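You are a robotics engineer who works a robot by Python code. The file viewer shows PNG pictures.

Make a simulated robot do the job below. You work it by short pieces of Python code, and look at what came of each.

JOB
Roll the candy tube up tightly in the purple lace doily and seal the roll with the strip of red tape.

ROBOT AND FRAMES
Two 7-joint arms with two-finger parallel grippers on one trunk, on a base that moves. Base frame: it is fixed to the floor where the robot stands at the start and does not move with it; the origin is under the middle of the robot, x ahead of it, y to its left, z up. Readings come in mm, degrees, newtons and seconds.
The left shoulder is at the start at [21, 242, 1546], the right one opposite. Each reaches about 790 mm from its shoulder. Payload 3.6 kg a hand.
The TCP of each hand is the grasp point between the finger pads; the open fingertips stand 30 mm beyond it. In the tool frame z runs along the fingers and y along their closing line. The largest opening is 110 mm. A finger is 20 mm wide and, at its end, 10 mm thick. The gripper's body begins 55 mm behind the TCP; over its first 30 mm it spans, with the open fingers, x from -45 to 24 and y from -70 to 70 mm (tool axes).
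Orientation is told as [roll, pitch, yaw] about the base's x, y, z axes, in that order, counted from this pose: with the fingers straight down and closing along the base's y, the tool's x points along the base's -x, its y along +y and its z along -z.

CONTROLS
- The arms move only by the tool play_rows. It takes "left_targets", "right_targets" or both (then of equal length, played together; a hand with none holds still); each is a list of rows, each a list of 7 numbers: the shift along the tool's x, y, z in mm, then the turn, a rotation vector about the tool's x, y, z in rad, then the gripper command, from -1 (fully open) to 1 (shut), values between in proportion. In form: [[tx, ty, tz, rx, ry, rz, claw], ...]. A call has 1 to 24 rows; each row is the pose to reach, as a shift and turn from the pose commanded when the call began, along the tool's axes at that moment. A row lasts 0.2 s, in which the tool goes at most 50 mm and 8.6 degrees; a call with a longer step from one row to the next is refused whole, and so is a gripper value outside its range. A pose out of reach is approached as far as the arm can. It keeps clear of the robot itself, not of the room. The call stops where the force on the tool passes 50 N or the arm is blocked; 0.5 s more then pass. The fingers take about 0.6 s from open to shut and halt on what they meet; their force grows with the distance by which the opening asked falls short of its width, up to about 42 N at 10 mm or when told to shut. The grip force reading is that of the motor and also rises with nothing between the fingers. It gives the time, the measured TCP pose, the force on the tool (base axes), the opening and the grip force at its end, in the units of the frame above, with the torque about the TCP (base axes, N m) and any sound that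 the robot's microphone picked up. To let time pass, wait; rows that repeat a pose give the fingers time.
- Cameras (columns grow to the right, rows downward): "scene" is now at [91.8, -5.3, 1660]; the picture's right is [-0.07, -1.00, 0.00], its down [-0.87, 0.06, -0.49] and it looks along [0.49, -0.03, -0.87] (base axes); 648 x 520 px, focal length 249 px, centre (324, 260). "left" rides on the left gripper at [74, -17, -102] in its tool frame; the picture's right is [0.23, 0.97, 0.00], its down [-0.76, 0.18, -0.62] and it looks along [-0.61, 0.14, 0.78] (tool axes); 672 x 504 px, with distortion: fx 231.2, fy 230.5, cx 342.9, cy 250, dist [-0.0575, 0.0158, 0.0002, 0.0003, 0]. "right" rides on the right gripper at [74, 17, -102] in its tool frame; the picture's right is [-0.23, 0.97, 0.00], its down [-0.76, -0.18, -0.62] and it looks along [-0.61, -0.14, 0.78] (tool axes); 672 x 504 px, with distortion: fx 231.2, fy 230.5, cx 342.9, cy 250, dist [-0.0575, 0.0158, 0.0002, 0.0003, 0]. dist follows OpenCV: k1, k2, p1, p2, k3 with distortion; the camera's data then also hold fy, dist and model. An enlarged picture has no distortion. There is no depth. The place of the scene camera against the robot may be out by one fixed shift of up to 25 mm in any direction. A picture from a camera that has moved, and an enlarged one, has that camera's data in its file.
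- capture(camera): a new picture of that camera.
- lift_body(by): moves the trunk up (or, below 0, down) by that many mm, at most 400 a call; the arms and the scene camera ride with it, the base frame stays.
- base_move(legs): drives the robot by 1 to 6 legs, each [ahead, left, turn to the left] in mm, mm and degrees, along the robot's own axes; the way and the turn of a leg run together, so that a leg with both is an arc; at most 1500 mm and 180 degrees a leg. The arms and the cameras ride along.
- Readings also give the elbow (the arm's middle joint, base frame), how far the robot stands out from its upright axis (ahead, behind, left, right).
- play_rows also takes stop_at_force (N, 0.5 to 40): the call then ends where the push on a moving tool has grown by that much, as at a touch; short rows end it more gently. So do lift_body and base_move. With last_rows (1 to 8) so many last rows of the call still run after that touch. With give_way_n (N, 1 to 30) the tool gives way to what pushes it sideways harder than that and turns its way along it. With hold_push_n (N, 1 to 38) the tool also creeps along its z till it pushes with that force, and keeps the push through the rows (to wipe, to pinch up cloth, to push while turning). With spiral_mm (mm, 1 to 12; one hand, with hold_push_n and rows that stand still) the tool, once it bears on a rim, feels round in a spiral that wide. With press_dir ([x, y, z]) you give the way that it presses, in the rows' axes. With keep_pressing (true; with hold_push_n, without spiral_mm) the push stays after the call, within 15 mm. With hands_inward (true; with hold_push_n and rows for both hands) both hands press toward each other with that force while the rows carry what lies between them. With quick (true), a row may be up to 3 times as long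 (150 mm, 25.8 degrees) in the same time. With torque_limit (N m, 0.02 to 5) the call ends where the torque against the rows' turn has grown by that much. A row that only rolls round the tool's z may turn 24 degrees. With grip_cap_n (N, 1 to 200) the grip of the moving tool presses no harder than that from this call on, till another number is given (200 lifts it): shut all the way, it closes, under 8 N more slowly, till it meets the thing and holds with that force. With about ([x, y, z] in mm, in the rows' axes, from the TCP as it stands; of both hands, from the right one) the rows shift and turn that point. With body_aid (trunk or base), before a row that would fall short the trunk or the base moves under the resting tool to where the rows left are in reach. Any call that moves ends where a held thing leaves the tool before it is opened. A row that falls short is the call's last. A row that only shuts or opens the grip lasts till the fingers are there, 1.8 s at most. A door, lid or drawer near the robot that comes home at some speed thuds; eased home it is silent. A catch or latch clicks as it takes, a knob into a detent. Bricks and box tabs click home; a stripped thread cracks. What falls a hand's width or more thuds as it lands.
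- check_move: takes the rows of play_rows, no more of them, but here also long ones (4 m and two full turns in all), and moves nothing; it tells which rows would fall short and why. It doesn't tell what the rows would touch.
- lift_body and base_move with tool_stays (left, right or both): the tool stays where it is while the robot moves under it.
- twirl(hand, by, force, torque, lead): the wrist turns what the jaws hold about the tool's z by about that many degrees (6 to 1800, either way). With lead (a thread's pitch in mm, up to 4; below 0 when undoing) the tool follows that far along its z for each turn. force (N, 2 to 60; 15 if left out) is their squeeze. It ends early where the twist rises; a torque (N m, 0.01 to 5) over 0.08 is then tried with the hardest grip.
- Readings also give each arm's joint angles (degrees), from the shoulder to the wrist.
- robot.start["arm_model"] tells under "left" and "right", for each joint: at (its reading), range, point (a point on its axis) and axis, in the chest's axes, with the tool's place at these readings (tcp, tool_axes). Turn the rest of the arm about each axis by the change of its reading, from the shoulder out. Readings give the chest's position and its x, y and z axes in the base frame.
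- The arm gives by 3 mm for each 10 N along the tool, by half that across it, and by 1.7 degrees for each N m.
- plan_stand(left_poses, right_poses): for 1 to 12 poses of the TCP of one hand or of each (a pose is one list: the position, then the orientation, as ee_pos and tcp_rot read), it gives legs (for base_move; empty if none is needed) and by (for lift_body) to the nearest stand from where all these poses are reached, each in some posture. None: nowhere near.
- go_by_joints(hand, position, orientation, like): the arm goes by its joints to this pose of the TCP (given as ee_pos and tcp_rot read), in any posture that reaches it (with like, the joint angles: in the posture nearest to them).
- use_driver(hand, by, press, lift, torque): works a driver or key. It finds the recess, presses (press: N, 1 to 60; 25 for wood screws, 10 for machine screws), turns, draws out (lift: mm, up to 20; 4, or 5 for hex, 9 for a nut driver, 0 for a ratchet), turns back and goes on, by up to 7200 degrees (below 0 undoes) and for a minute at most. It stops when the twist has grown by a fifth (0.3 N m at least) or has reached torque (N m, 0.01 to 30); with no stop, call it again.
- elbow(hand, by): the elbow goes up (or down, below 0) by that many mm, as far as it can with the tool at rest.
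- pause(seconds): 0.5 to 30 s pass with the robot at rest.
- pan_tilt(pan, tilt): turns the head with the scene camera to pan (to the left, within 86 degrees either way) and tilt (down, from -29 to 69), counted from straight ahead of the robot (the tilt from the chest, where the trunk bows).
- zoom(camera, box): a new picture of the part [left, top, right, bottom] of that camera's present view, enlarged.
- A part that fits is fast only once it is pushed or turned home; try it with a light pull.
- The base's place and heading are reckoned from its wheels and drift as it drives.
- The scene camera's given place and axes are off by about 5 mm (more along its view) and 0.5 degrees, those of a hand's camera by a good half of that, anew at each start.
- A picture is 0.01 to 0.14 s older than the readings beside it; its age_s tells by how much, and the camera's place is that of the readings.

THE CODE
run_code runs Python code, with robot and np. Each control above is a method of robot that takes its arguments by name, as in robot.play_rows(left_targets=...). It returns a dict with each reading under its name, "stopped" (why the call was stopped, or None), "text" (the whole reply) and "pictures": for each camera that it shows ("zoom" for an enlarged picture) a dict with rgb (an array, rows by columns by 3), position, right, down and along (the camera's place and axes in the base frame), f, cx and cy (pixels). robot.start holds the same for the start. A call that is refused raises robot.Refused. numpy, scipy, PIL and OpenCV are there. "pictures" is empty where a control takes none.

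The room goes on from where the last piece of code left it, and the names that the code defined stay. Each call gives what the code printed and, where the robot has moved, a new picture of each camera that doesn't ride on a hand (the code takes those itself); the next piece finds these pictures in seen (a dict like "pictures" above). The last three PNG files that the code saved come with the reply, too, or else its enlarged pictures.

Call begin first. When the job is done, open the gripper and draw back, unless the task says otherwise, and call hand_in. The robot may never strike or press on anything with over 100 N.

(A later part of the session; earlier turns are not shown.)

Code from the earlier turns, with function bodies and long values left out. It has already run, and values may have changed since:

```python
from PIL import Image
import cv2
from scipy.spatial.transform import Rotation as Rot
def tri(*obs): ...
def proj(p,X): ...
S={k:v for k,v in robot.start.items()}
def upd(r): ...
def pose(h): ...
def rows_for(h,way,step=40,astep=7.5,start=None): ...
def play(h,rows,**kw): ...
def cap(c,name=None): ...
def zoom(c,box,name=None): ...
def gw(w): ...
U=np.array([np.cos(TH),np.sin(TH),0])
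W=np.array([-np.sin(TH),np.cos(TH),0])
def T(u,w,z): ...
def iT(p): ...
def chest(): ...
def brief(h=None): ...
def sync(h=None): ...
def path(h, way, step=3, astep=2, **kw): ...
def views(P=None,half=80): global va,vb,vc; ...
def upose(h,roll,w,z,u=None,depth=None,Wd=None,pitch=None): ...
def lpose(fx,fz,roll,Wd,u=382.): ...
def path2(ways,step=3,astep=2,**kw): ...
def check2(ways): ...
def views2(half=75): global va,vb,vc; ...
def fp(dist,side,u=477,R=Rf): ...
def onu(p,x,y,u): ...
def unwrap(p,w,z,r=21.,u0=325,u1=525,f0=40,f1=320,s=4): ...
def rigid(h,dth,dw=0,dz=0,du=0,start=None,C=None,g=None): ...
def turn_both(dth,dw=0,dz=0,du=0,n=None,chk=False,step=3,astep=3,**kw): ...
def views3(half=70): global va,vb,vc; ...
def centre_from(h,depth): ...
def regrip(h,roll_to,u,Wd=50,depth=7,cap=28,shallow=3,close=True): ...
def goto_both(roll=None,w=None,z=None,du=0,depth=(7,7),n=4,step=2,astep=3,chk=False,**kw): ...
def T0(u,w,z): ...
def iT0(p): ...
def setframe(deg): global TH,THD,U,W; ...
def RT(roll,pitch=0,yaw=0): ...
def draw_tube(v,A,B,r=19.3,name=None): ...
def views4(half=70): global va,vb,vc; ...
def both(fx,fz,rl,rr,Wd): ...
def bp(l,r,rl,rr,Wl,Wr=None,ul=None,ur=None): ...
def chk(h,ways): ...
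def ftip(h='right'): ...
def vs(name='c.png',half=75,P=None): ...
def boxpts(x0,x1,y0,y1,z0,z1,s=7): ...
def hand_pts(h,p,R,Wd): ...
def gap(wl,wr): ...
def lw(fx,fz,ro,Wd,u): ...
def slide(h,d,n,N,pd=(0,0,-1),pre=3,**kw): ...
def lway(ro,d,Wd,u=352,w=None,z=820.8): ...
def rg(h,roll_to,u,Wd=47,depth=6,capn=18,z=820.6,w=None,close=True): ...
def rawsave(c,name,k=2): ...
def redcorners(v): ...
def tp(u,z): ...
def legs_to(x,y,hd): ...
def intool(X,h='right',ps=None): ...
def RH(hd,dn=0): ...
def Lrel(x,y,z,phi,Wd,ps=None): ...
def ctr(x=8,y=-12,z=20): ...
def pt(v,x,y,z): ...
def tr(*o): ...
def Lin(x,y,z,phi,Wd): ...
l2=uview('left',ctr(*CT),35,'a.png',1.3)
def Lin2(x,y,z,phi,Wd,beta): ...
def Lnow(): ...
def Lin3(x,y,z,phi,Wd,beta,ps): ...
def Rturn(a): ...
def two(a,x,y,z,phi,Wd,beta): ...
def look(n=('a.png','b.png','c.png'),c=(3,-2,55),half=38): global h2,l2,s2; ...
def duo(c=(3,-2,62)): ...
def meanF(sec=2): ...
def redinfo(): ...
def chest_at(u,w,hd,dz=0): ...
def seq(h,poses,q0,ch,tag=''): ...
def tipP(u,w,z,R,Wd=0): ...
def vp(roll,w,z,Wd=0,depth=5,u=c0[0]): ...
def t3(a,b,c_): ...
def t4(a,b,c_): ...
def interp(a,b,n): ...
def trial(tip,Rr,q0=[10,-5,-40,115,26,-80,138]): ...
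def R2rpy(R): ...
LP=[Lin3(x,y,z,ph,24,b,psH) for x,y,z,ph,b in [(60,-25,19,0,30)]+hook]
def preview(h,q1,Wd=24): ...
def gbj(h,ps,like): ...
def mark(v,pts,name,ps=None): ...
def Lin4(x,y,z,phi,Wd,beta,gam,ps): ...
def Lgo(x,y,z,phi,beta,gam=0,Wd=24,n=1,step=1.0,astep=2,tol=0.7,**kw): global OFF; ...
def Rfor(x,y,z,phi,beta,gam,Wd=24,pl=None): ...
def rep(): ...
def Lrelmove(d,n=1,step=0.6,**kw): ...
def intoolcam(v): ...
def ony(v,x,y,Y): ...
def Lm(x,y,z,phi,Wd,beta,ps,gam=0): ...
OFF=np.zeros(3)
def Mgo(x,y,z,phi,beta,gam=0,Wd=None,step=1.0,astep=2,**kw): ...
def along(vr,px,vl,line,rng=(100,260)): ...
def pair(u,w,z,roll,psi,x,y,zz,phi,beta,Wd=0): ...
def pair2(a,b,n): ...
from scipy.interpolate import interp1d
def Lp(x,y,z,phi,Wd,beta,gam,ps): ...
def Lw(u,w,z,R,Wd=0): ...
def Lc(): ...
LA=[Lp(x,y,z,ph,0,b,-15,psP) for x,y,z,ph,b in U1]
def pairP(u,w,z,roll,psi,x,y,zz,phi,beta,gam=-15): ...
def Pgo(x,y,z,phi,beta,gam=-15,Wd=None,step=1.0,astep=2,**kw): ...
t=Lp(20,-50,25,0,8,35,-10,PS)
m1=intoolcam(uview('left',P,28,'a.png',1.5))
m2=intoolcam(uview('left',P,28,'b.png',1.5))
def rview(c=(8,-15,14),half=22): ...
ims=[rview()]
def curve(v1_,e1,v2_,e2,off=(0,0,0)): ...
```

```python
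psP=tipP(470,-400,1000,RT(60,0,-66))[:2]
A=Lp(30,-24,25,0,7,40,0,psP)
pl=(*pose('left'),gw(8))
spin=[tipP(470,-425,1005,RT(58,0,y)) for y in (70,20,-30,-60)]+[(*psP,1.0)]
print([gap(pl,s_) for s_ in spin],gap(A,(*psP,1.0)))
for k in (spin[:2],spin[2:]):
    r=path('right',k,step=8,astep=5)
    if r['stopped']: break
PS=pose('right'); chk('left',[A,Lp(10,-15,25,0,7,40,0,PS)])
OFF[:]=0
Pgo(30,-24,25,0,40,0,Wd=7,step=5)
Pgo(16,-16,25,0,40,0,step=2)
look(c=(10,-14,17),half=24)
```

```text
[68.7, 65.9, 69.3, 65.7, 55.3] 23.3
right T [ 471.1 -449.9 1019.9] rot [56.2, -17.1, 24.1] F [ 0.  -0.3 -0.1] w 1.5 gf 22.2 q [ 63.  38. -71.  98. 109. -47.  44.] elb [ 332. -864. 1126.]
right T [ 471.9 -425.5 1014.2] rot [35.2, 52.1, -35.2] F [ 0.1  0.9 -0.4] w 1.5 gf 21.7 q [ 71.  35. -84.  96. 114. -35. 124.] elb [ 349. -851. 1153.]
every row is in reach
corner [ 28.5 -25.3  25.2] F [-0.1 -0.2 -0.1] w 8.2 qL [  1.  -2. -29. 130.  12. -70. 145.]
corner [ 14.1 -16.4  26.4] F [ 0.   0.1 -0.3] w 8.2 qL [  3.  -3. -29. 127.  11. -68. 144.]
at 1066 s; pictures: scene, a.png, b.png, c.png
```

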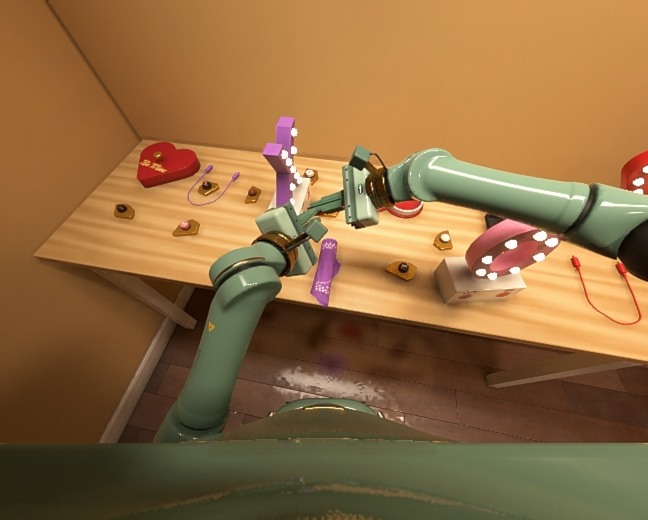

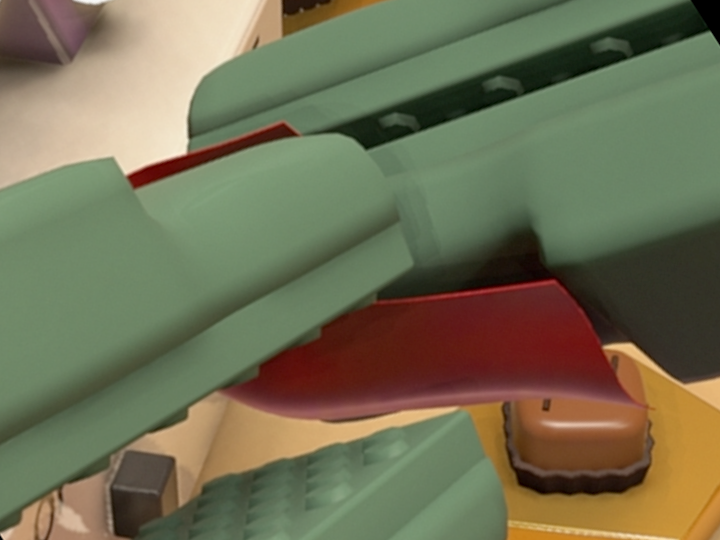

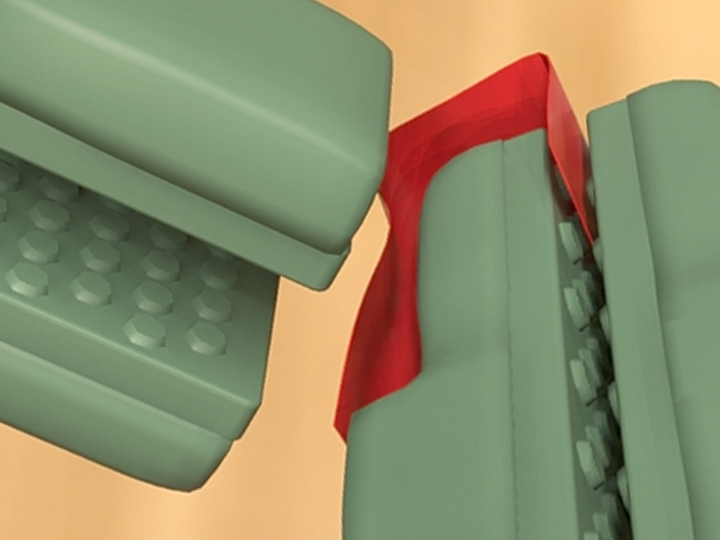

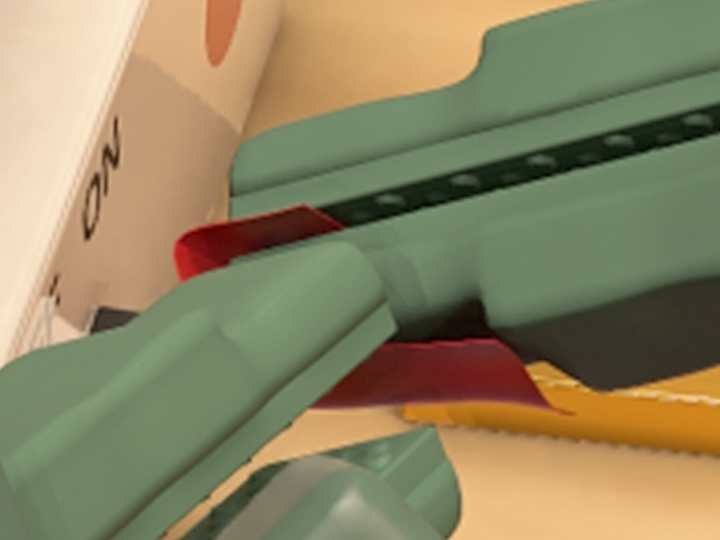

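```python
Pgo(16,-16,19.5,0,40,0,step=1.5)
Pgo(11.5,-16.3,19.5,0,40,0,step=0.6,stop_at_force=2.0)
look(c=(10,-14,14),half=24)
```

```text
corner [ 16.  -17.   20.7] F [ 0.3  0.1 -0. ] w 8.2 qL [  3.  -4. -30. 127.  11. -69. 144.]
corner [ 10.7 -17.8  20.5] F [ 0.7 -0.2 -0. ] w 8.3 qL [  3.  -3. -30. 126.  10. -68. 145.]
at 1070 s; pictures: scene, a.png, b.png, c.png
```

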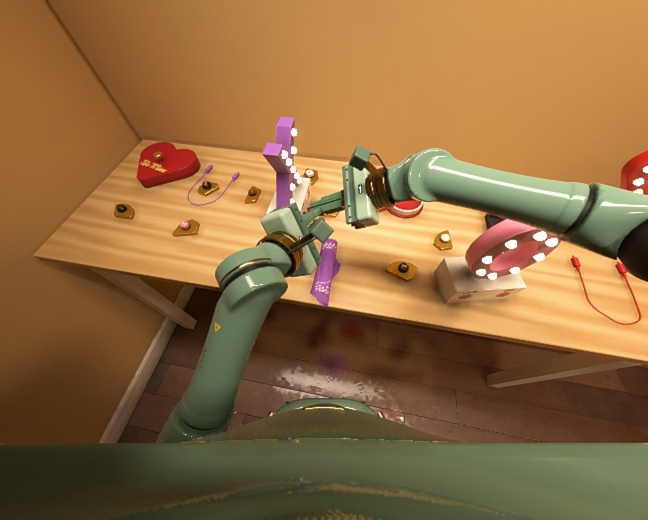

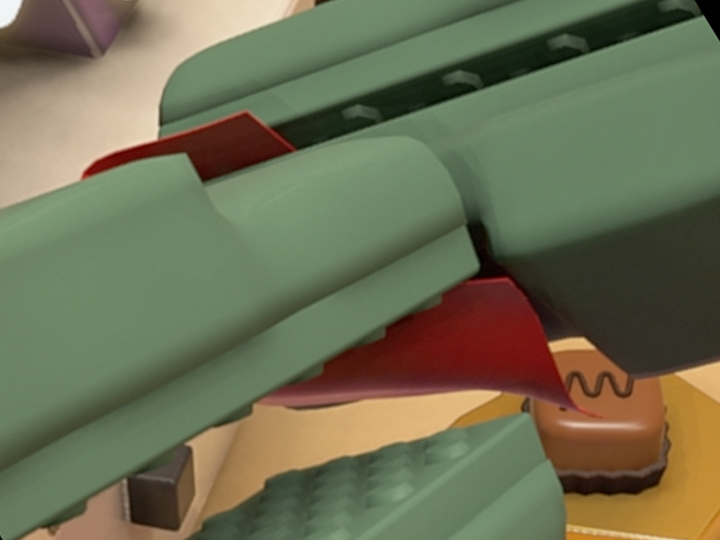

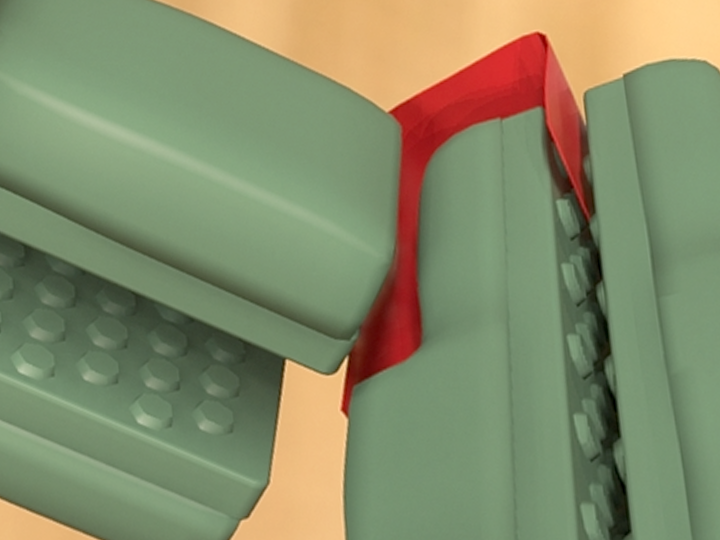

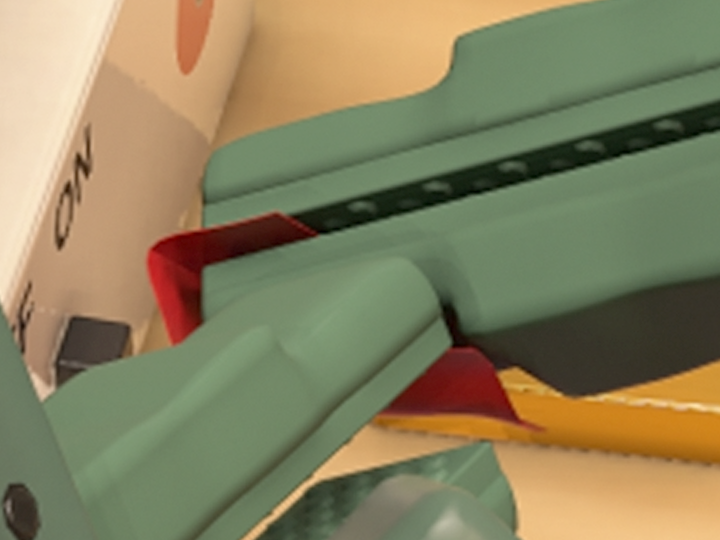

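```python
Pgo(11.5,-14.6,20.5,0,40,0,step=0.5)
Pgo(10,-15.0,20.5,0,40,0,step=0.5,stop_at_force=3)
look(c=(10,-14,14),half=24)
```

```text
corner [  9.9 -15.9  21.4] F [ 1.9 -2.4 -0.9] w 8.1 qL [  3.  -3. -30. 126.  10. -68. 145.]
corner [  9.6 -17.3  21.6] F [ 0.7 -1.6 -1.2] w 8.2 qL [  3.  -3. -30. 126.  10. -68. 145.]
at 1073 s; pictures: scene, a.png, b.png, c.png
```

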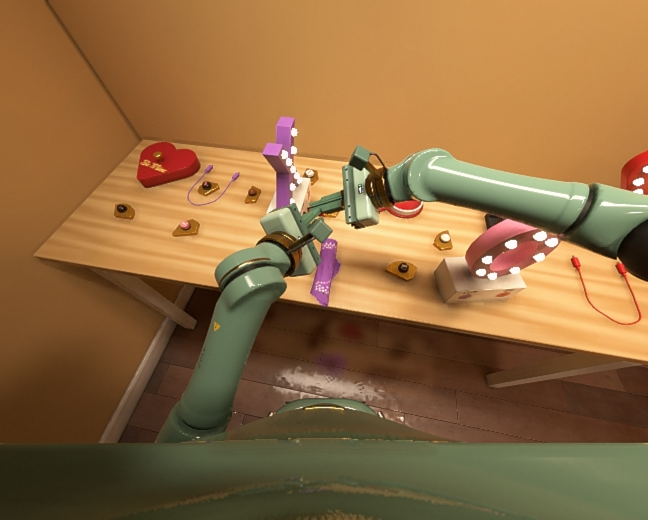

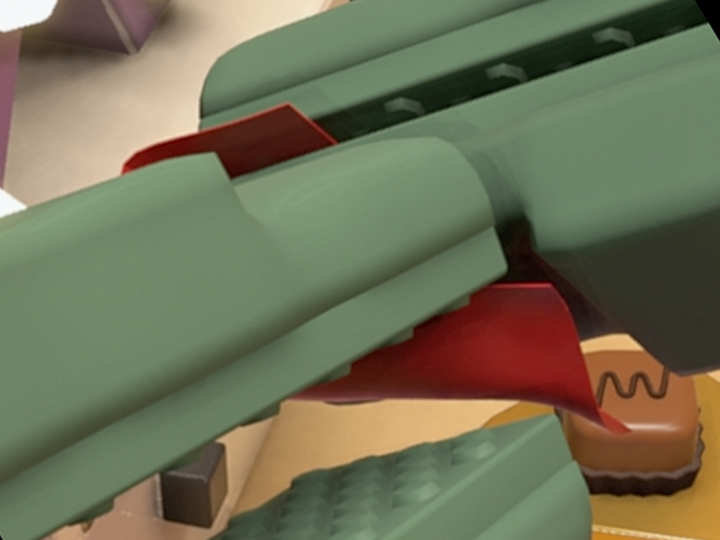

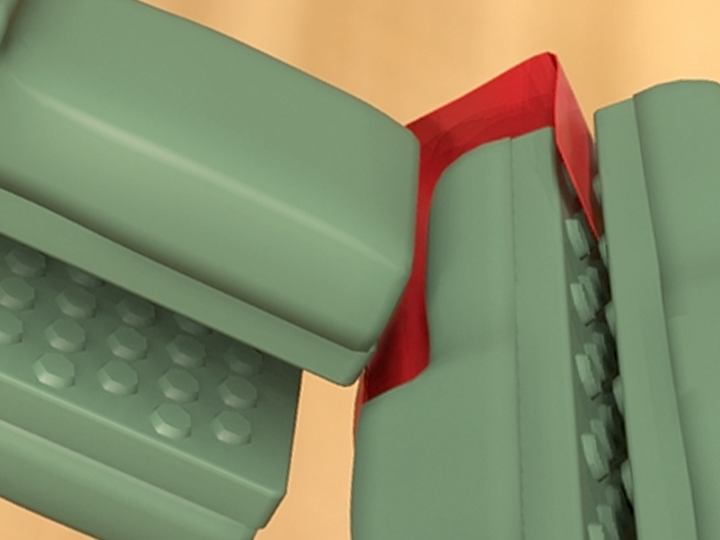

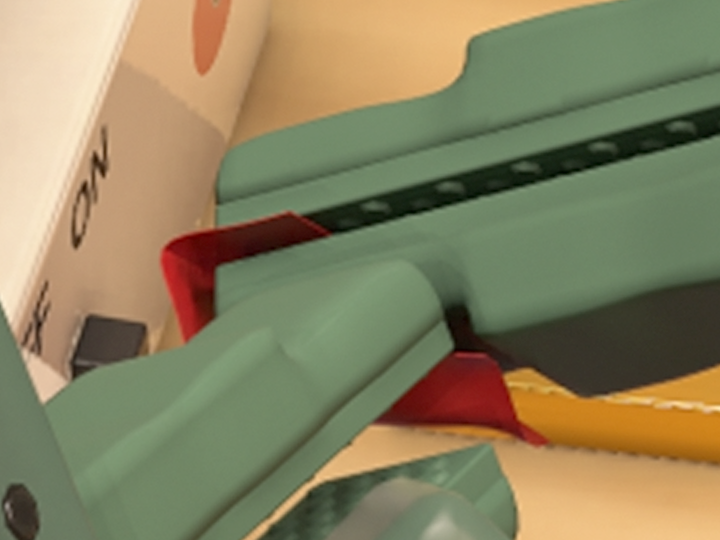

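```python
Pgo(17,-17,21,0,40,0,step=1)
Pgo(17,-13,30,0,36,0,step=1.5)
Pgo(12.5,-12.8,30,0,36,0,step=0.5,stop_at_force=2.0)
look(c=(10,-14,22),half=24)
```

```text
corner [ 13.7 -17.8  21.2] F [ 0.  -0.2  0.2] w 8.2 qL [  3.  -3. -30. 127.  11. -69. 145.]
corner [ 15.4 -14.1  29.8] F [ 0.5 -0.  -0.1] w 8.2 qL [  5.  -3. -27. 127.  19. -76. 144.]
STOP stopped in row 10 (left hand): the force on the tool changed by as much as was asked; the commanded pose now lies on the row's line, as far along as the tool got
STOP stopped in row 10 (left hand): the force on the tool changed by as much as was asked; the commanded 
corner [ 12.9 -13.1  31.8] F [ 2.1 -0.6  0.5] w 8.3 qL [  5.  -3. -27. 127.  18. -75. 144.]
at 1081 s; pictures: scene, a.png, b.png, c.png
```

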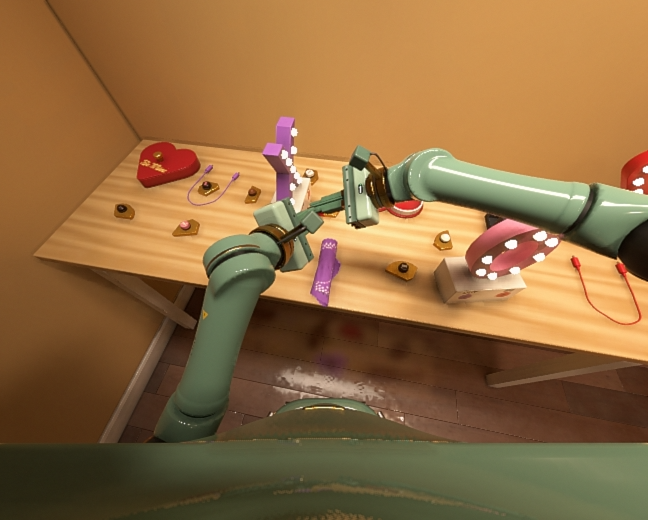

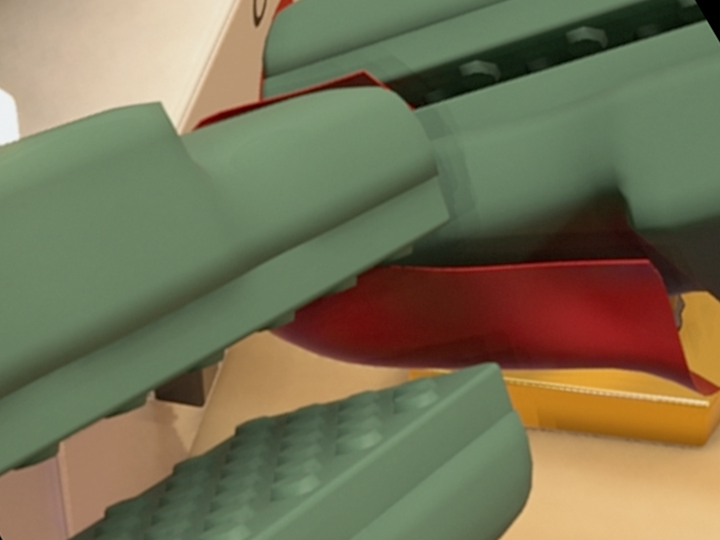

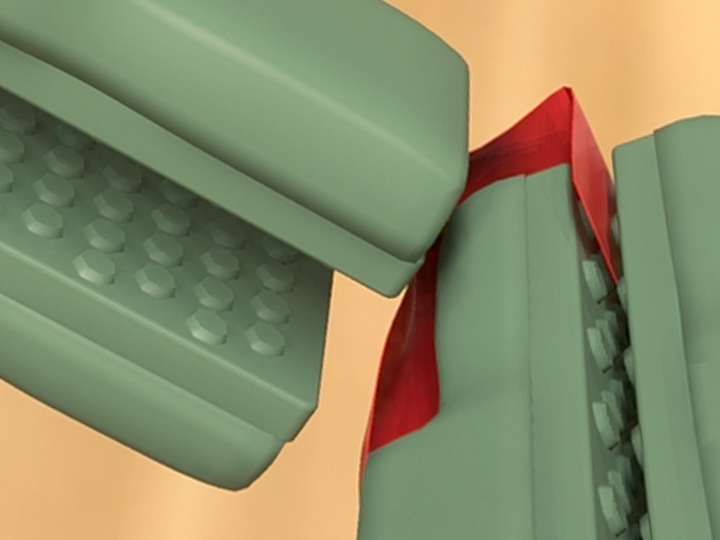

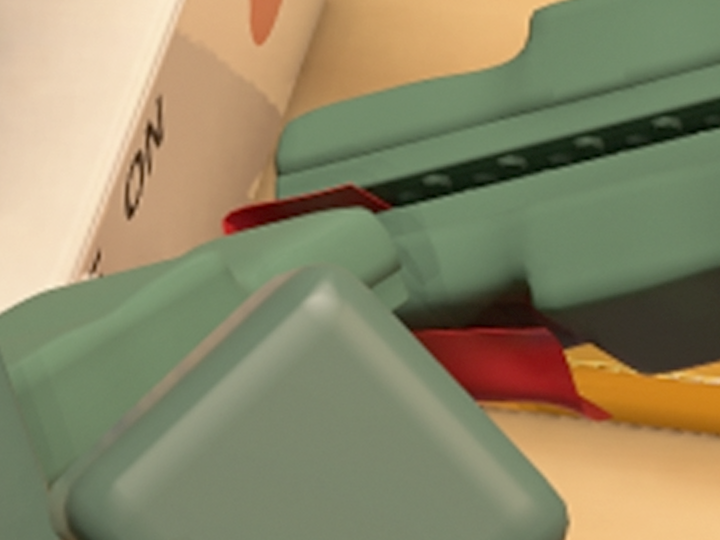

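```python
sync('left')
Pgo(24,-22,28,0,38,0,step=2)
def Lo(x,y,z,Wd,beta,gam,ps,phi=0):
    p,R,g=Lp(x,y,z,phi,Wd,beta,gam,ps); return (p-R[:,1]*Wd,R,g)
def Oc():
    p,R=pose('left'); return p+R@np.array([-10,S['left_grip_width']/2,30.])
psQ=tipP(470,-400,1000,RT(60,0,-92))[:2]
tg=[Lo(-22,-40,25,36,70,-12,psQ),Lo(-20,-14,25,36,70,-12,psQ),Lo(0,-14,25,36,70,-12,psQ)]
seq('right',[psQ],S['right_joint angles'],chest()); seq('left',tg,S['left_joint angles'],chest())
print([gap(x,(*psQ,1.0)) for x in tg],[gap(x,(*PS,1.0)) for x in tg[:1]])
chk('left',tg); chk('right',[(*psQ,1.0)])
```

```text
corner [ 23.  -20.4  28.7] F [-0.2 -0.2 -0.1] w 8.2 qL [  3.  -3. -28. 129.  17. -74. 144.]

  [76, 36, -90, 96, 118, -31, 146] e0 m26@7 elb[355, -850, 1167] wr[470, -591, 1110]

  [-4, -3, -27, 127, 10, -54, 145] e0 m17@4 elb[-25, -297, 947] wr[232, -357, 1066]
  [1, -4, -26, 123, 11, -54, 146] e0 m19@2 elb[1, -298, 947] wr[258, -356, 1067]
  [2, -4, -25, 125, 14, -59, 146] e0 m19@4 elb[9, -294, 947] wr[259, -346, 1084]
[15.4, 4.1, 2.1] [16.4]
every row is in reach
every row is in reach
at 1083 s; pictures: scene
```

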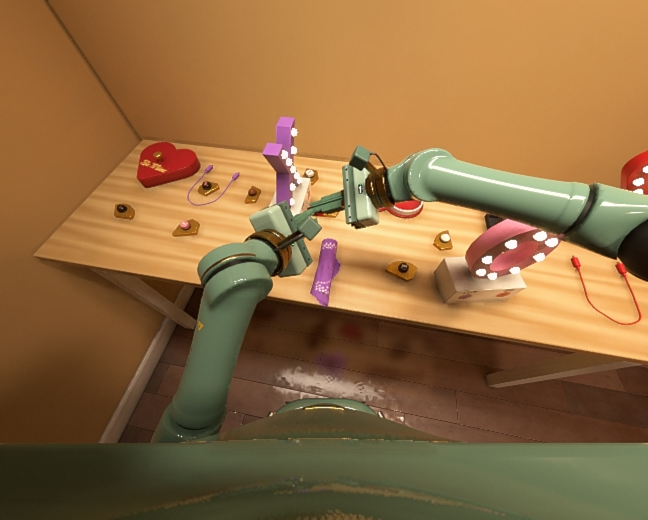

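```python
path('left',[Lp(28,-35,26,0,8,42,-5,PS),Lo(-23,-42,23,43,70,-12,psQ)],step=4,astep=3)
path('right',[(*psQ,1.0)],step=4,astep=3); upd(robot.pause(seconds=0.5)); PS=pose('right')
def Ogo(x,y,z,Wd=43,beta=70,gam=-12,step=1.0,**kw):
    r=play('left',rows_for('left',[Lo(x,y,z,Wd,beta,gam,PS)],step,2),**kw)
    if r['stopped']: print('STOP',r['stopped'][:100]); sync('left')
    upd(robot.pause(seconds=0.5))
    print('outer',intool(Oc()),'F',(pose('right')[1].T@np.array(S['left_mean force'])).round(1),'w',S['left_grip_width'])
Ogo(-22,-19,22,step=2)
look(c=(-3,-15,14),half=28)
```

```text
left T [ 407.1 -402.5 1015.4] rot [-67.7, 42.1, 103.4] F [-0.4  0.5 -1.1] w 42.9 gf 0.0 q [ -4.  -4. -27. 128.  10. -55. 145.] elb [ -26. -298.  947.]
right T [ 470.7 -423.5 1015.5] rot [-3.3, 59.8, -81.0] F [0.6 0.7 0.1] w 1.5 gf 22.1 q [ 75.  36. -89.  96. 117. -31. 147.] elb [ 358. -850. 1167.]
outer [-21.1 -19.2  22.8] F [ 0.2  0.3 -0.1] w 42.9
at 1091 s; pictures: scene, a.png, b.png, c.png
```

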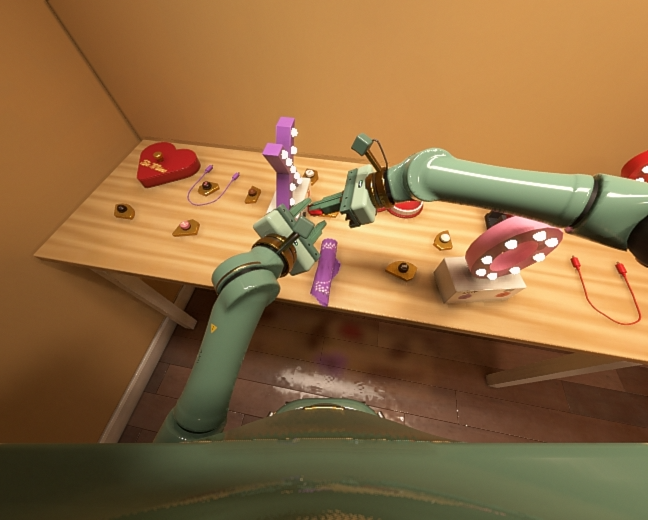

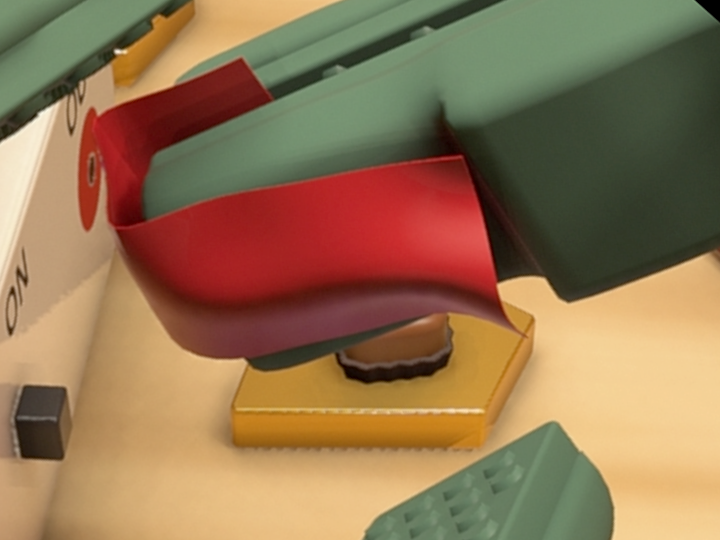

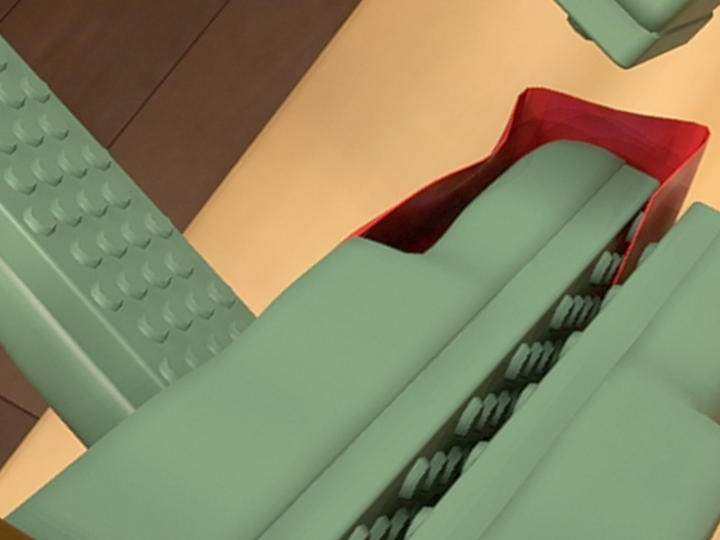

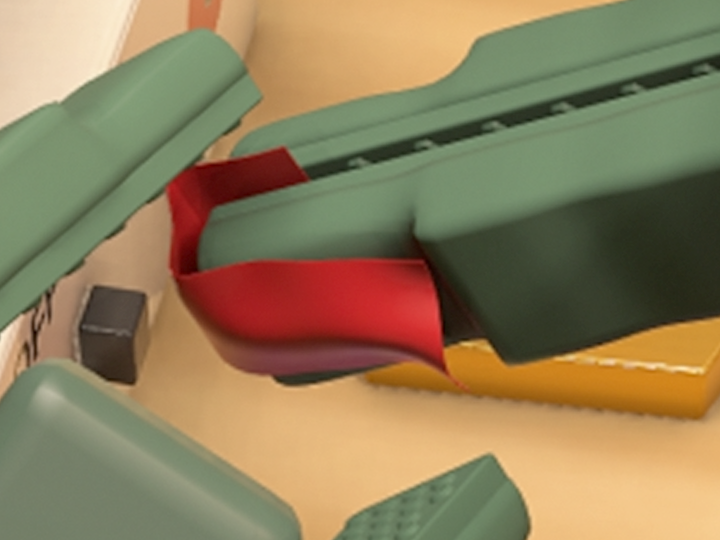

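```python
Ogo(-22,-45,24,step=3)
psP=tipP(475,-395,1005,RT(68,0,-38))[:2]
A=Lp(30,-30,27,0,8,28,-5,psP); B_=Lp(11,-15,27,0,8,28,-5,psP)
seq('right',[psP],S['right_joint angles'],chest()); seq('left',[A,B_],S['left_joint angles'],chest()); chk('left',[A,B_])
path('left',[(pose('left')[0]-25*U+15*W,pose('left')[1],gw(8))],step=4)
pl=(*pose('left'),gw(8)); sp=[tipP(475,-400,1005,RT(64,0,-50)),tipP(475,-400,1005,RT(70,0,0)),(*psP,1.0)]
print([gap(pl,s_) for s_ in sp])
path('right',sp[:2],step=5,astep=4); upd(robot.pause(seconds=1)); i1=rview()
path('right',sp[2:],step=5,astep=3); upd(robot.pause(seconds=1)); i2=rview()
PS=pose('right'); Pgo(30,-30,27,0,28,-5,Wd=8,step=4,astep=3)
look(c=(8,-14,17),half=24,n=('a.png',None,'c.png')); Image.fromarray(np.hstack([i1,i2])).save('b.png')
```

```text
outer [-21.5 -44.7  24.2] F [-0.3 -0.2 -0. ] w 42.9

  [59, 34, -70, 93, 118, -38, 85] e0 m46@5 elb[327, -847, 1104] wr[475, -599, 1087]

  [-8, -2, -31, 123, -17, -35, 140] e0 m21@2 elb[-50, -297, 950] wr[215, -381, 1031]
  [-4, -3, -30, 119, -16, -36, 140] e0 m20@2 elb[-25, -297, 947] wr[240, -381, 1031]
every row is in reach
left T [ 380.7 -384.8 1015.6] rot [-67.5, 41.9, 103.6] F [-0.4 -0.2  0.5] w 12.7 gf 0.1 q [ -7.   2. -27. 134.  11. -56. 149.] elb [ -47. -269.  945.]
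[49.8, 51.5, 50.0]
right T [ 476.6 -426.4 1015.9] rot [69.7, 0.0, 13.1] F [-1.1 -0.  -0.7] w 1.5 gf 22.0 q [ 52.  32. -61.  93. 116. -44.  48.] elb [ 311. -844. 1076.]
right T [ 475.8 -421.5 1014.5] rot [62.6, 34.5, -3.3] F [-0.8 -0.1  0.2] w 1.5 gf 21.5 q [ 60.  34. -71.  93. 118. -38.  85.] elb [ 332. -848. 1108.]
corner [ 29.6 -29.5  27.8] F [-0.2 -0.2  0.3] w 9.2 qL [ -9.  -3. -30. 122. -17. -34. 139.]
at 1109 s; pictures: scene, a.png, c.png, b.png
```

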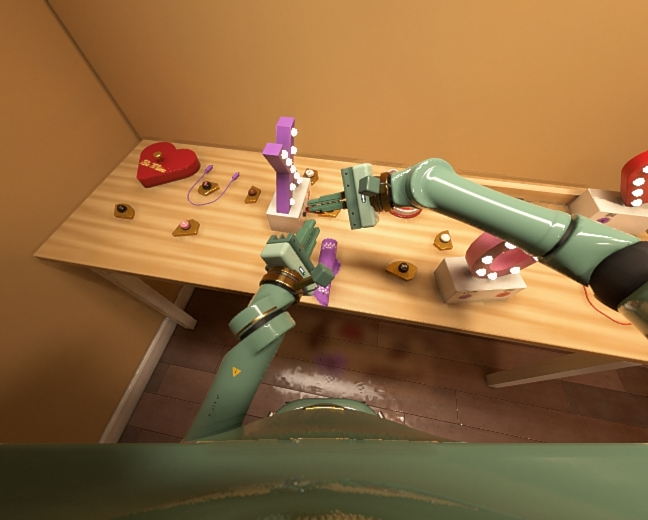

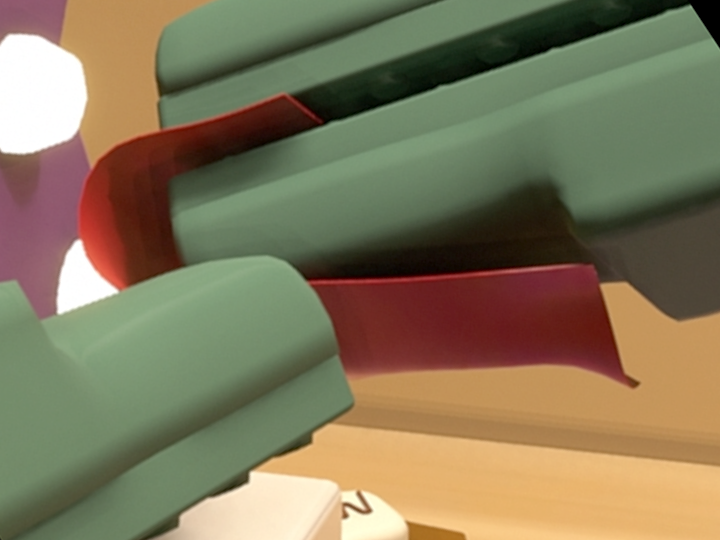

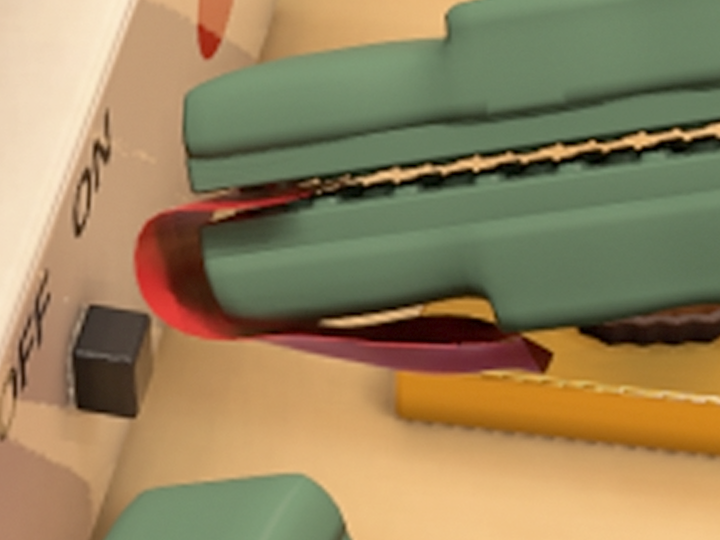

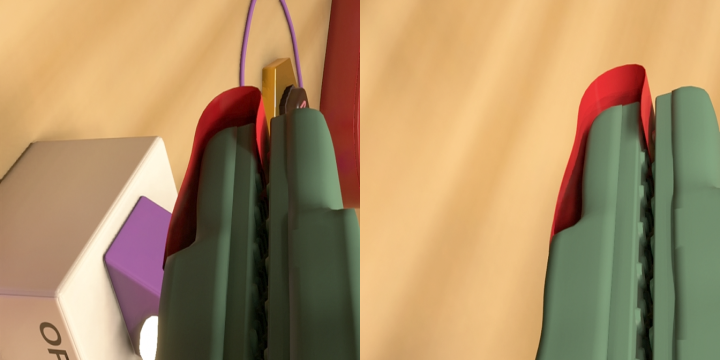

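```python
Pgo(18,-13,25,0,30,-10,step=2)
Pgo(13,-13,25,0,30,-10,step=0.6,stop_at_force=2.0)
look(c=(10,-14,22),half=22)
```

```text
corner [ 17.8 -12.3  24.9] F [-0.1 -0.8  0.3] w 9.2 qL [ -4.   0. -30. 119. -14. -29. 141.]
corner [ 14.1 -12.3  25.8] F [-0.3 -0.3 -0.1] w 9.2 qL [ -4.  -0. -30. 118. -14. -28. 141.]
at 1114 s; pictures: scene, a.png, b.png, c.png
```

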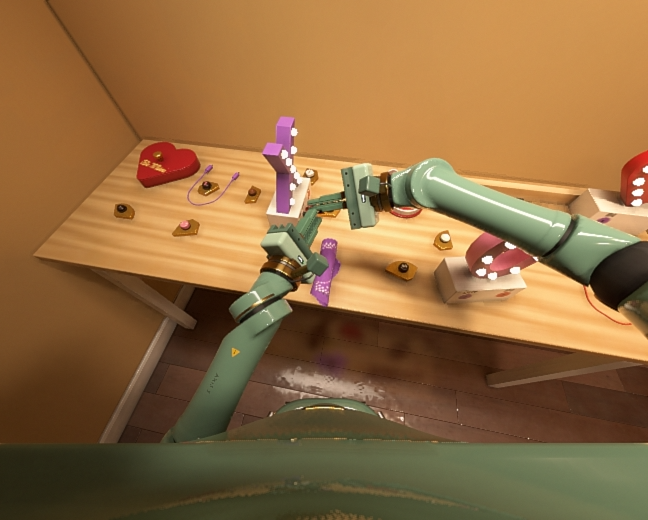

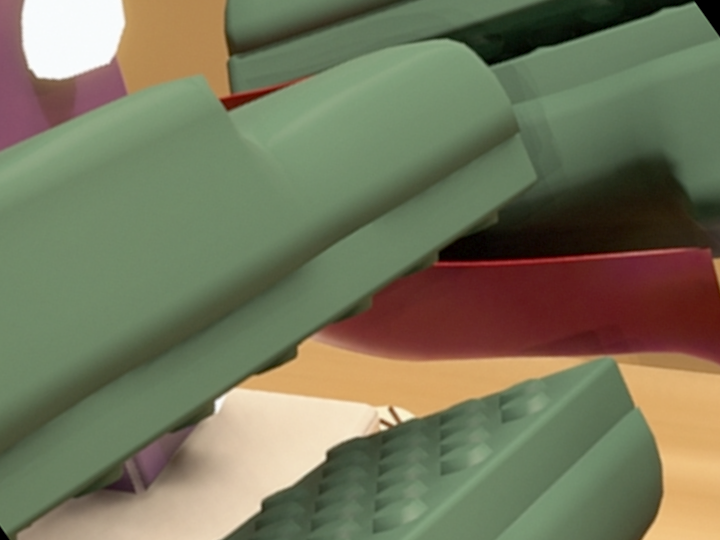

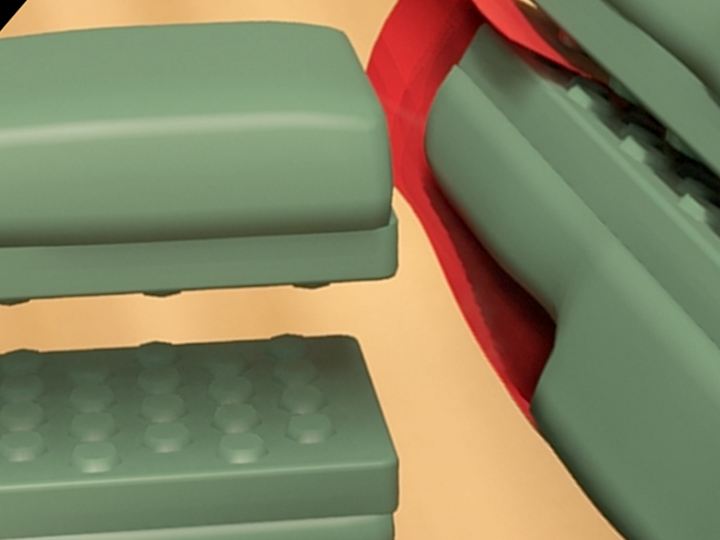

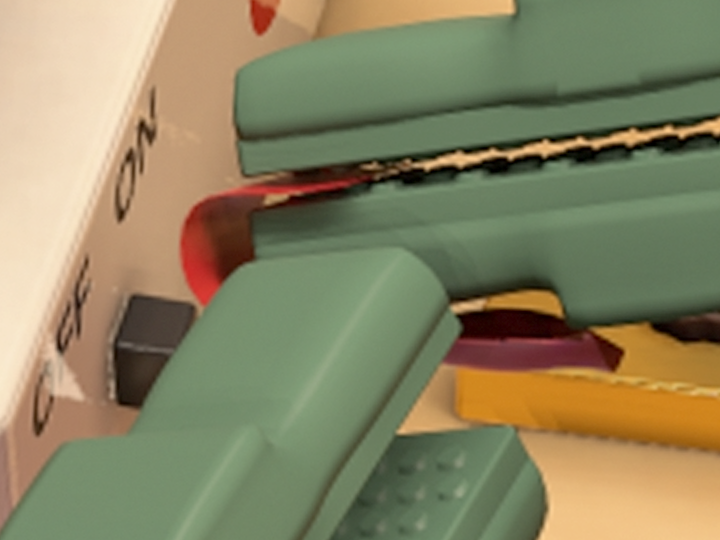

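```python
Pgo(35,-25,27,0,28,-5,step=4)
BM=np.array([[0,0,-1],[0,1,0],[1,0,0]],float).T
def Lq(x,y,z,Wd,beta,gam,ps):
    """(x,y,z): pushing pad's tip corner on the side toward the tape's free end"""
    A=Rot.from_euler('y',gam,degrees=True).as_matrix()@BM@Rot.from_euler('x',-beta,degrees=True).as_matrix()
    R=ps[1]@A; c=ps[0]+ps[1]@np.array([x,y,z],float)
    return (c-R@np.array([10,Wd/2,30.]),R,gw(Wd))
def Qc():
    p,R=pose('left'); return p+R@np.array([10,S['left_grip_width']/2,30.])
psU=tipP(455,-420,1000,RT(62,0,190))[:2]
tg=[Lq(-25,-60,6,44,85,-10,psU),Lq(-18,-13,6,44,85,-10,psU),Lq(3,-13,6,44,85,-18,psU)]
w0=(T(385,-350,1045),LA[0][1],gw(30))
seq('left',[w0]+tg,S['left_joint angles'],chest())
spin=[tipP(460,-430,1000,RT(62,0,y)) for y in (0,45,90,140)]+[(*psU,1.0)]
seq('right',spin,S['right_joint angles'],chest())
print([gap(w0,s_) for s_ in spin],[gap(x,(*psU,1.0)) for x in tg])
for x in tg:
    hp=np.array([iT(y) for y in hand_pts('left',x[0],x[1],44)[::3]]); m=(hp[:,1]>-350)&(hp[:,2]<1070); print(hp[m,0].max().round() if m.any() else None,end=' ')
```

```text
corner [ 36.2 -24.1  25.8] F [ 0.2 -0.2 -0.1] w 9.2 qL [ -8.  -2. -30. 124. -16. -35. 139.]

  [13, 33, -27, 134, 52, -59, 159] e0 m10@4 elb[26, -95, 993] wr[243, -244, 1114]
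  [127, 25, -131, 110, 121, -32, 169] e0 m3@7 elb[228, -106, 1391] wr[383, -304, 1247]
  [122, 18, -134, 105, 118, -25, 169] e0 m3@7 elb[255, -138, 1375] wr[398, -325, 1207]
  [122, 17, -134, 100, 127, -27, 169] e0 m3@7 elb[258, -145, 1374] wr[417, -324, 1210]

  [59, 39, -69, 100, 111, -44, 58] e0 m44@4 elb[317, -876, 1110] wr[460, -624, 1103]
  [54, 38, -63, 100, 108, -48, 16] e0 m44@4 elb[309, -871, 1094] wr[460, -624, 1103]
  [51, 36, -57, 100, 106, -53, -28] e0 m44@4 elb[302, -865, 1080] wr[460, -624, 1103]
  [47, 34, -52, 101, 105, -57, -76] e0 m43@4 elb[294, -859, 1066] wr[460, -624, 1103]
  [45, 31, -49, 101, 102, -60, -124] e0 m43@4 elb[289, -846, 1053] wr[455, -614, 1103]
[72.7, 74.5, 72.3, 77.1, 62.9] [50.3, 8.1, 0.6]
None 425.0 None
at 1116 s; pictures: scene
```

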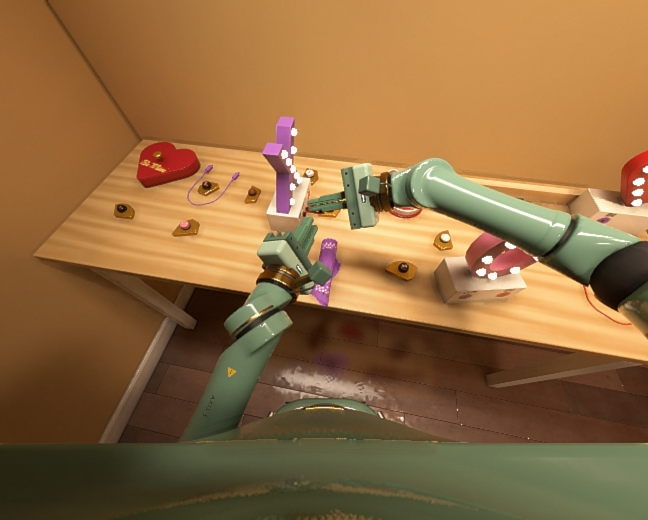

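```python
BM=np.array([[0,0,1],[0,-1,0],[1,0,0]],float).T
def Lq(x,y,z,Wd,beta,gam,ps):
    A=Rot.from_euler('y',gam,degrees=True).as_matrix()@BM@Rot.from_euler('x',beta,degrees=True).as_matrix()
    R=ps[1]@A; c=ps[0]+ps[1]@np.array([x,y,z],float)
    return (c-R@np.array([-10,-Wd/2,30.]),R,gw(Wd))
def Qc():
    p,R=pose('left'); return p+R@np.array([-10,-S['left_grip_width']/2,30.])
tg=[Lq(-25,-60,6,44,85,-10,psU),Lq(-18,-13,6,44,85,-10,psU),Lq(3,-13,6,44,85,-18,psU)]
pw=T(385,-355,1045)
ways=[(pw,LP[i][1],gw(30)) for i in (4,5,6,7,9,11)]
seq('left',ways[-1:]+tg,[38,31,-40,130,77,-102,4],chest())
pr=(*pose('right'),1.0); print([gap(w_,pr) for w_ in ways],[gap(ways[-1],s_) for s_ in spin])
path('right',[tipP(470,-430,1000,RT(62,0,-20))],step=8,astep=5)
for k in (ways[:1],ways[1:4],ways[4:]):
    r=path('left',k,step=12,astep=6)
    if r['stopped']: break
for k in (spin[:2],spin[2:4],spin[4:]):
    r=path('right',k,step=8,astep=5)
    if r['stopped']: break
upd(robot.pause(seconds=0.5)); PS=pose('right')
def Qgo(x,y,z,Wd=44,beta=85,gam=-10,step=1.0,astep=2,**kw):
    r=play('left',rows_for('left',[Lq(x,y,z,Wd,beta,gam,PS)],step,astep),**kw)
    if r['stopped']: print('STOP',r['stopped'][:100]); sync('left')
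    upd(robot.pause(seconds=0.5))
    print('corner',intool(Qc()),'F',(pose('right')[1].T@np.array(S['left_mean force'])).round(1),'w',S['left_grip_width'],'qL',np.round(S['left_joint angles']))
Qgo(-25,-60,6,step=8,astep=4); Qgo(-22,-30,6,step=4)
look(c=(0,-15,14),half=28)
```

```text
[38, 32, -39, 130, 78, -101, 2] e0 m14@4 elb[130, -83, 1038] wr[290, -273, 1188]
  [60, 24, -47, 110, 103, -112, 17] e0 m34@4 elb[221, -112, 1103] wr[383, -304, 1247]
  [56, 20, -48, 105, 94, -108, 11] e0 m39@4 elb[219, -137, 1079] wr[398, -325, 1207]
  [58, 18, -48, 100, 95, -108, 17] e0 m41@2 elb[228, -143, 1087] wr[417, -324, 1210]
[66.2, 63.5, 62.3, 65.3, 62.9, 58.1] [67.0, 68.4, 67.6, 69.1, 57.5]
right T [ 471.7 -455.2 1013.9] rot [60.4, 17.3, 3.1] F [-0.4  0.1 -0.7] w 1.5 gf 22.0 q [ 61.  39. -71.  98. 113. -43.  76.] elb [ 323. -873. 1117.]
left T [ 385.2 -353.9 1043.1] rot [-54.2, 27.3, 97.7] F [-0.  -0.1  1. ] w 30.5 gf 0.0 q [  8.   8. -21. 138.  44. -95. 148.] elb [  32. -222.  948.]
left T [ 385.5 -353.9 1043.7] rot [-38.4, -24.5, 30.5] F [ 1.9 -0.  -0.6] w 30.5 gf 0.0 q [  32.   30.  -32.  130.   79. -100.   87.] elb [ 116. -100. 1019.]
left T [ 386.5 -353.8 1045.2] rot [30.3, -30.3, -77.5] F [ 0.6  0.5 -1. ] w 30.5 gf 0.0 q [ 40.  35. -42. 130.  78. -97.   2.] elb [ 130.  -69. 1052.]
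right T [ 460.  -455.6 1013.3] rot [52.7, -38.5, 38.3] F [ 0.2 -0.1  0.4] w 1.5 gf 21.9 q [ 53.  37. -62. 100. 108. -50.  16.] elb [ 309. -869. 1091.]
right T [ 459.8 -455.1 1013.3] rot [-55.4, -34.5, 171.4] F [ 0.1 -0.2 -0.5] w 1.5 gf 21.8 q [ 46.  33. -50. 101. 104. -58. -76.] elb [ 290. -857. 1063.]
right T [ 456.6 -445.9 1014.2] rot [-61.5, 9.0, -162.2] F [-0.6  0.4 -0.3] w 1.5 gf 21.8 q [  43.   30.  -47.  101.  101.  -62. -124.] elb [ 286. -842. 1049.]
corner [-24.4 -59.3   7.7] F [ 0.1  0.2 -0.3] w 44.2 qL [  60.   25.  -48.  110.  102. -110.   16.]
corner [-21.4 -30.4   7.2] F [ 0.6 -0.2 -0.2] w 44.2 qL [  58.   22.  -49.  107.   97. -108.   13.]
at 1143 s; pictures: scene, a.png, b.png, c.png
```

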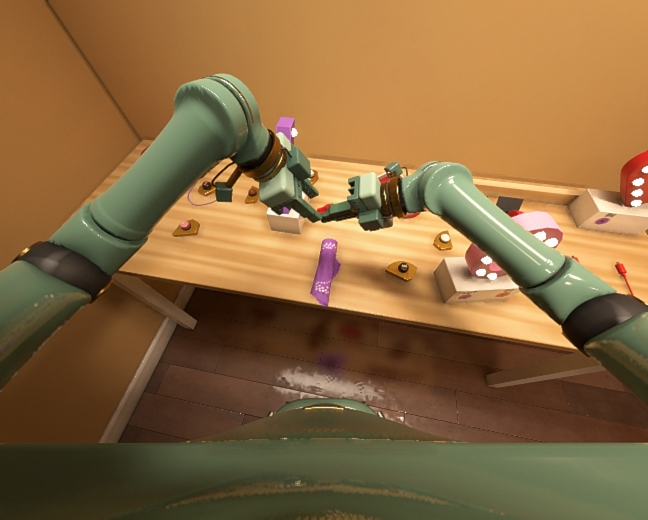

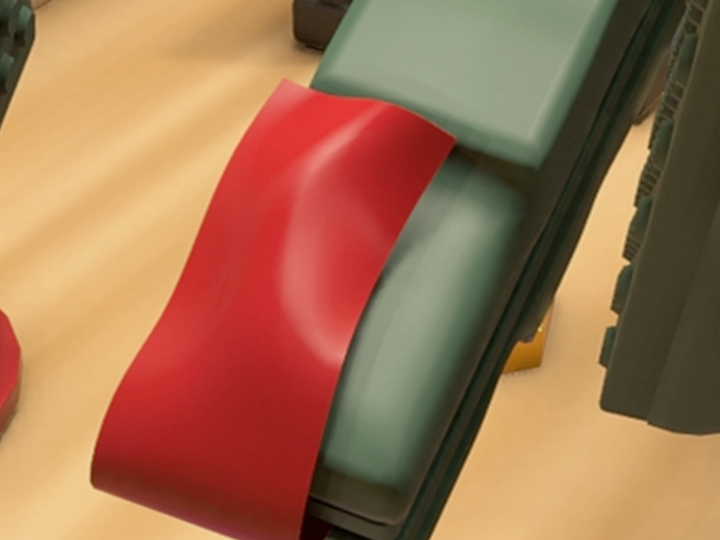

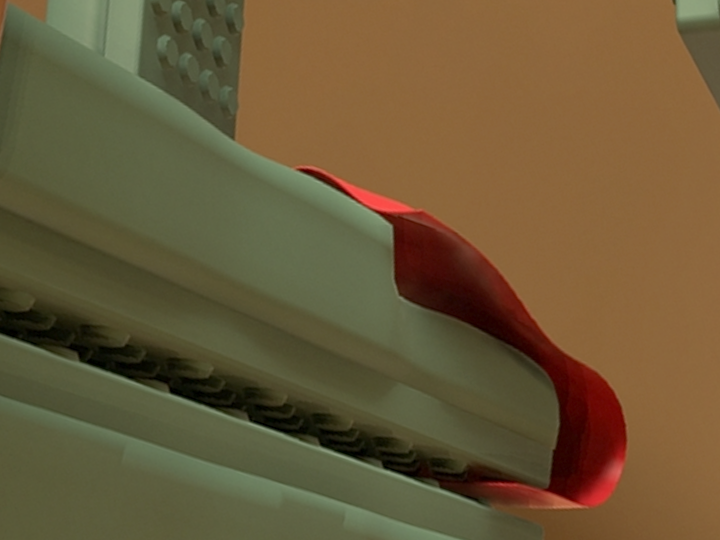

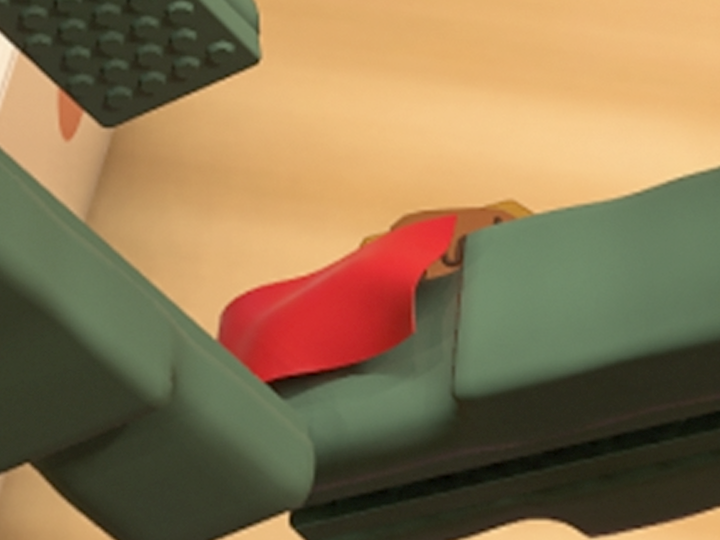

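```python
m1=intoolcam(l2)
Qgo(-15,-13.5,7,step=2)
look(c=(0,-15,14),half=28); m2=intoolcam(l2)
```

```text
corner [-15.5 -13.8   7.1] F [ 0.2 -0.1 -0.2] w 44.2 qL [  57.   20.  -50.  104.   94. -106.   10.]
at 1146 s; pictures: scene, a.png, b.png, c.png
```

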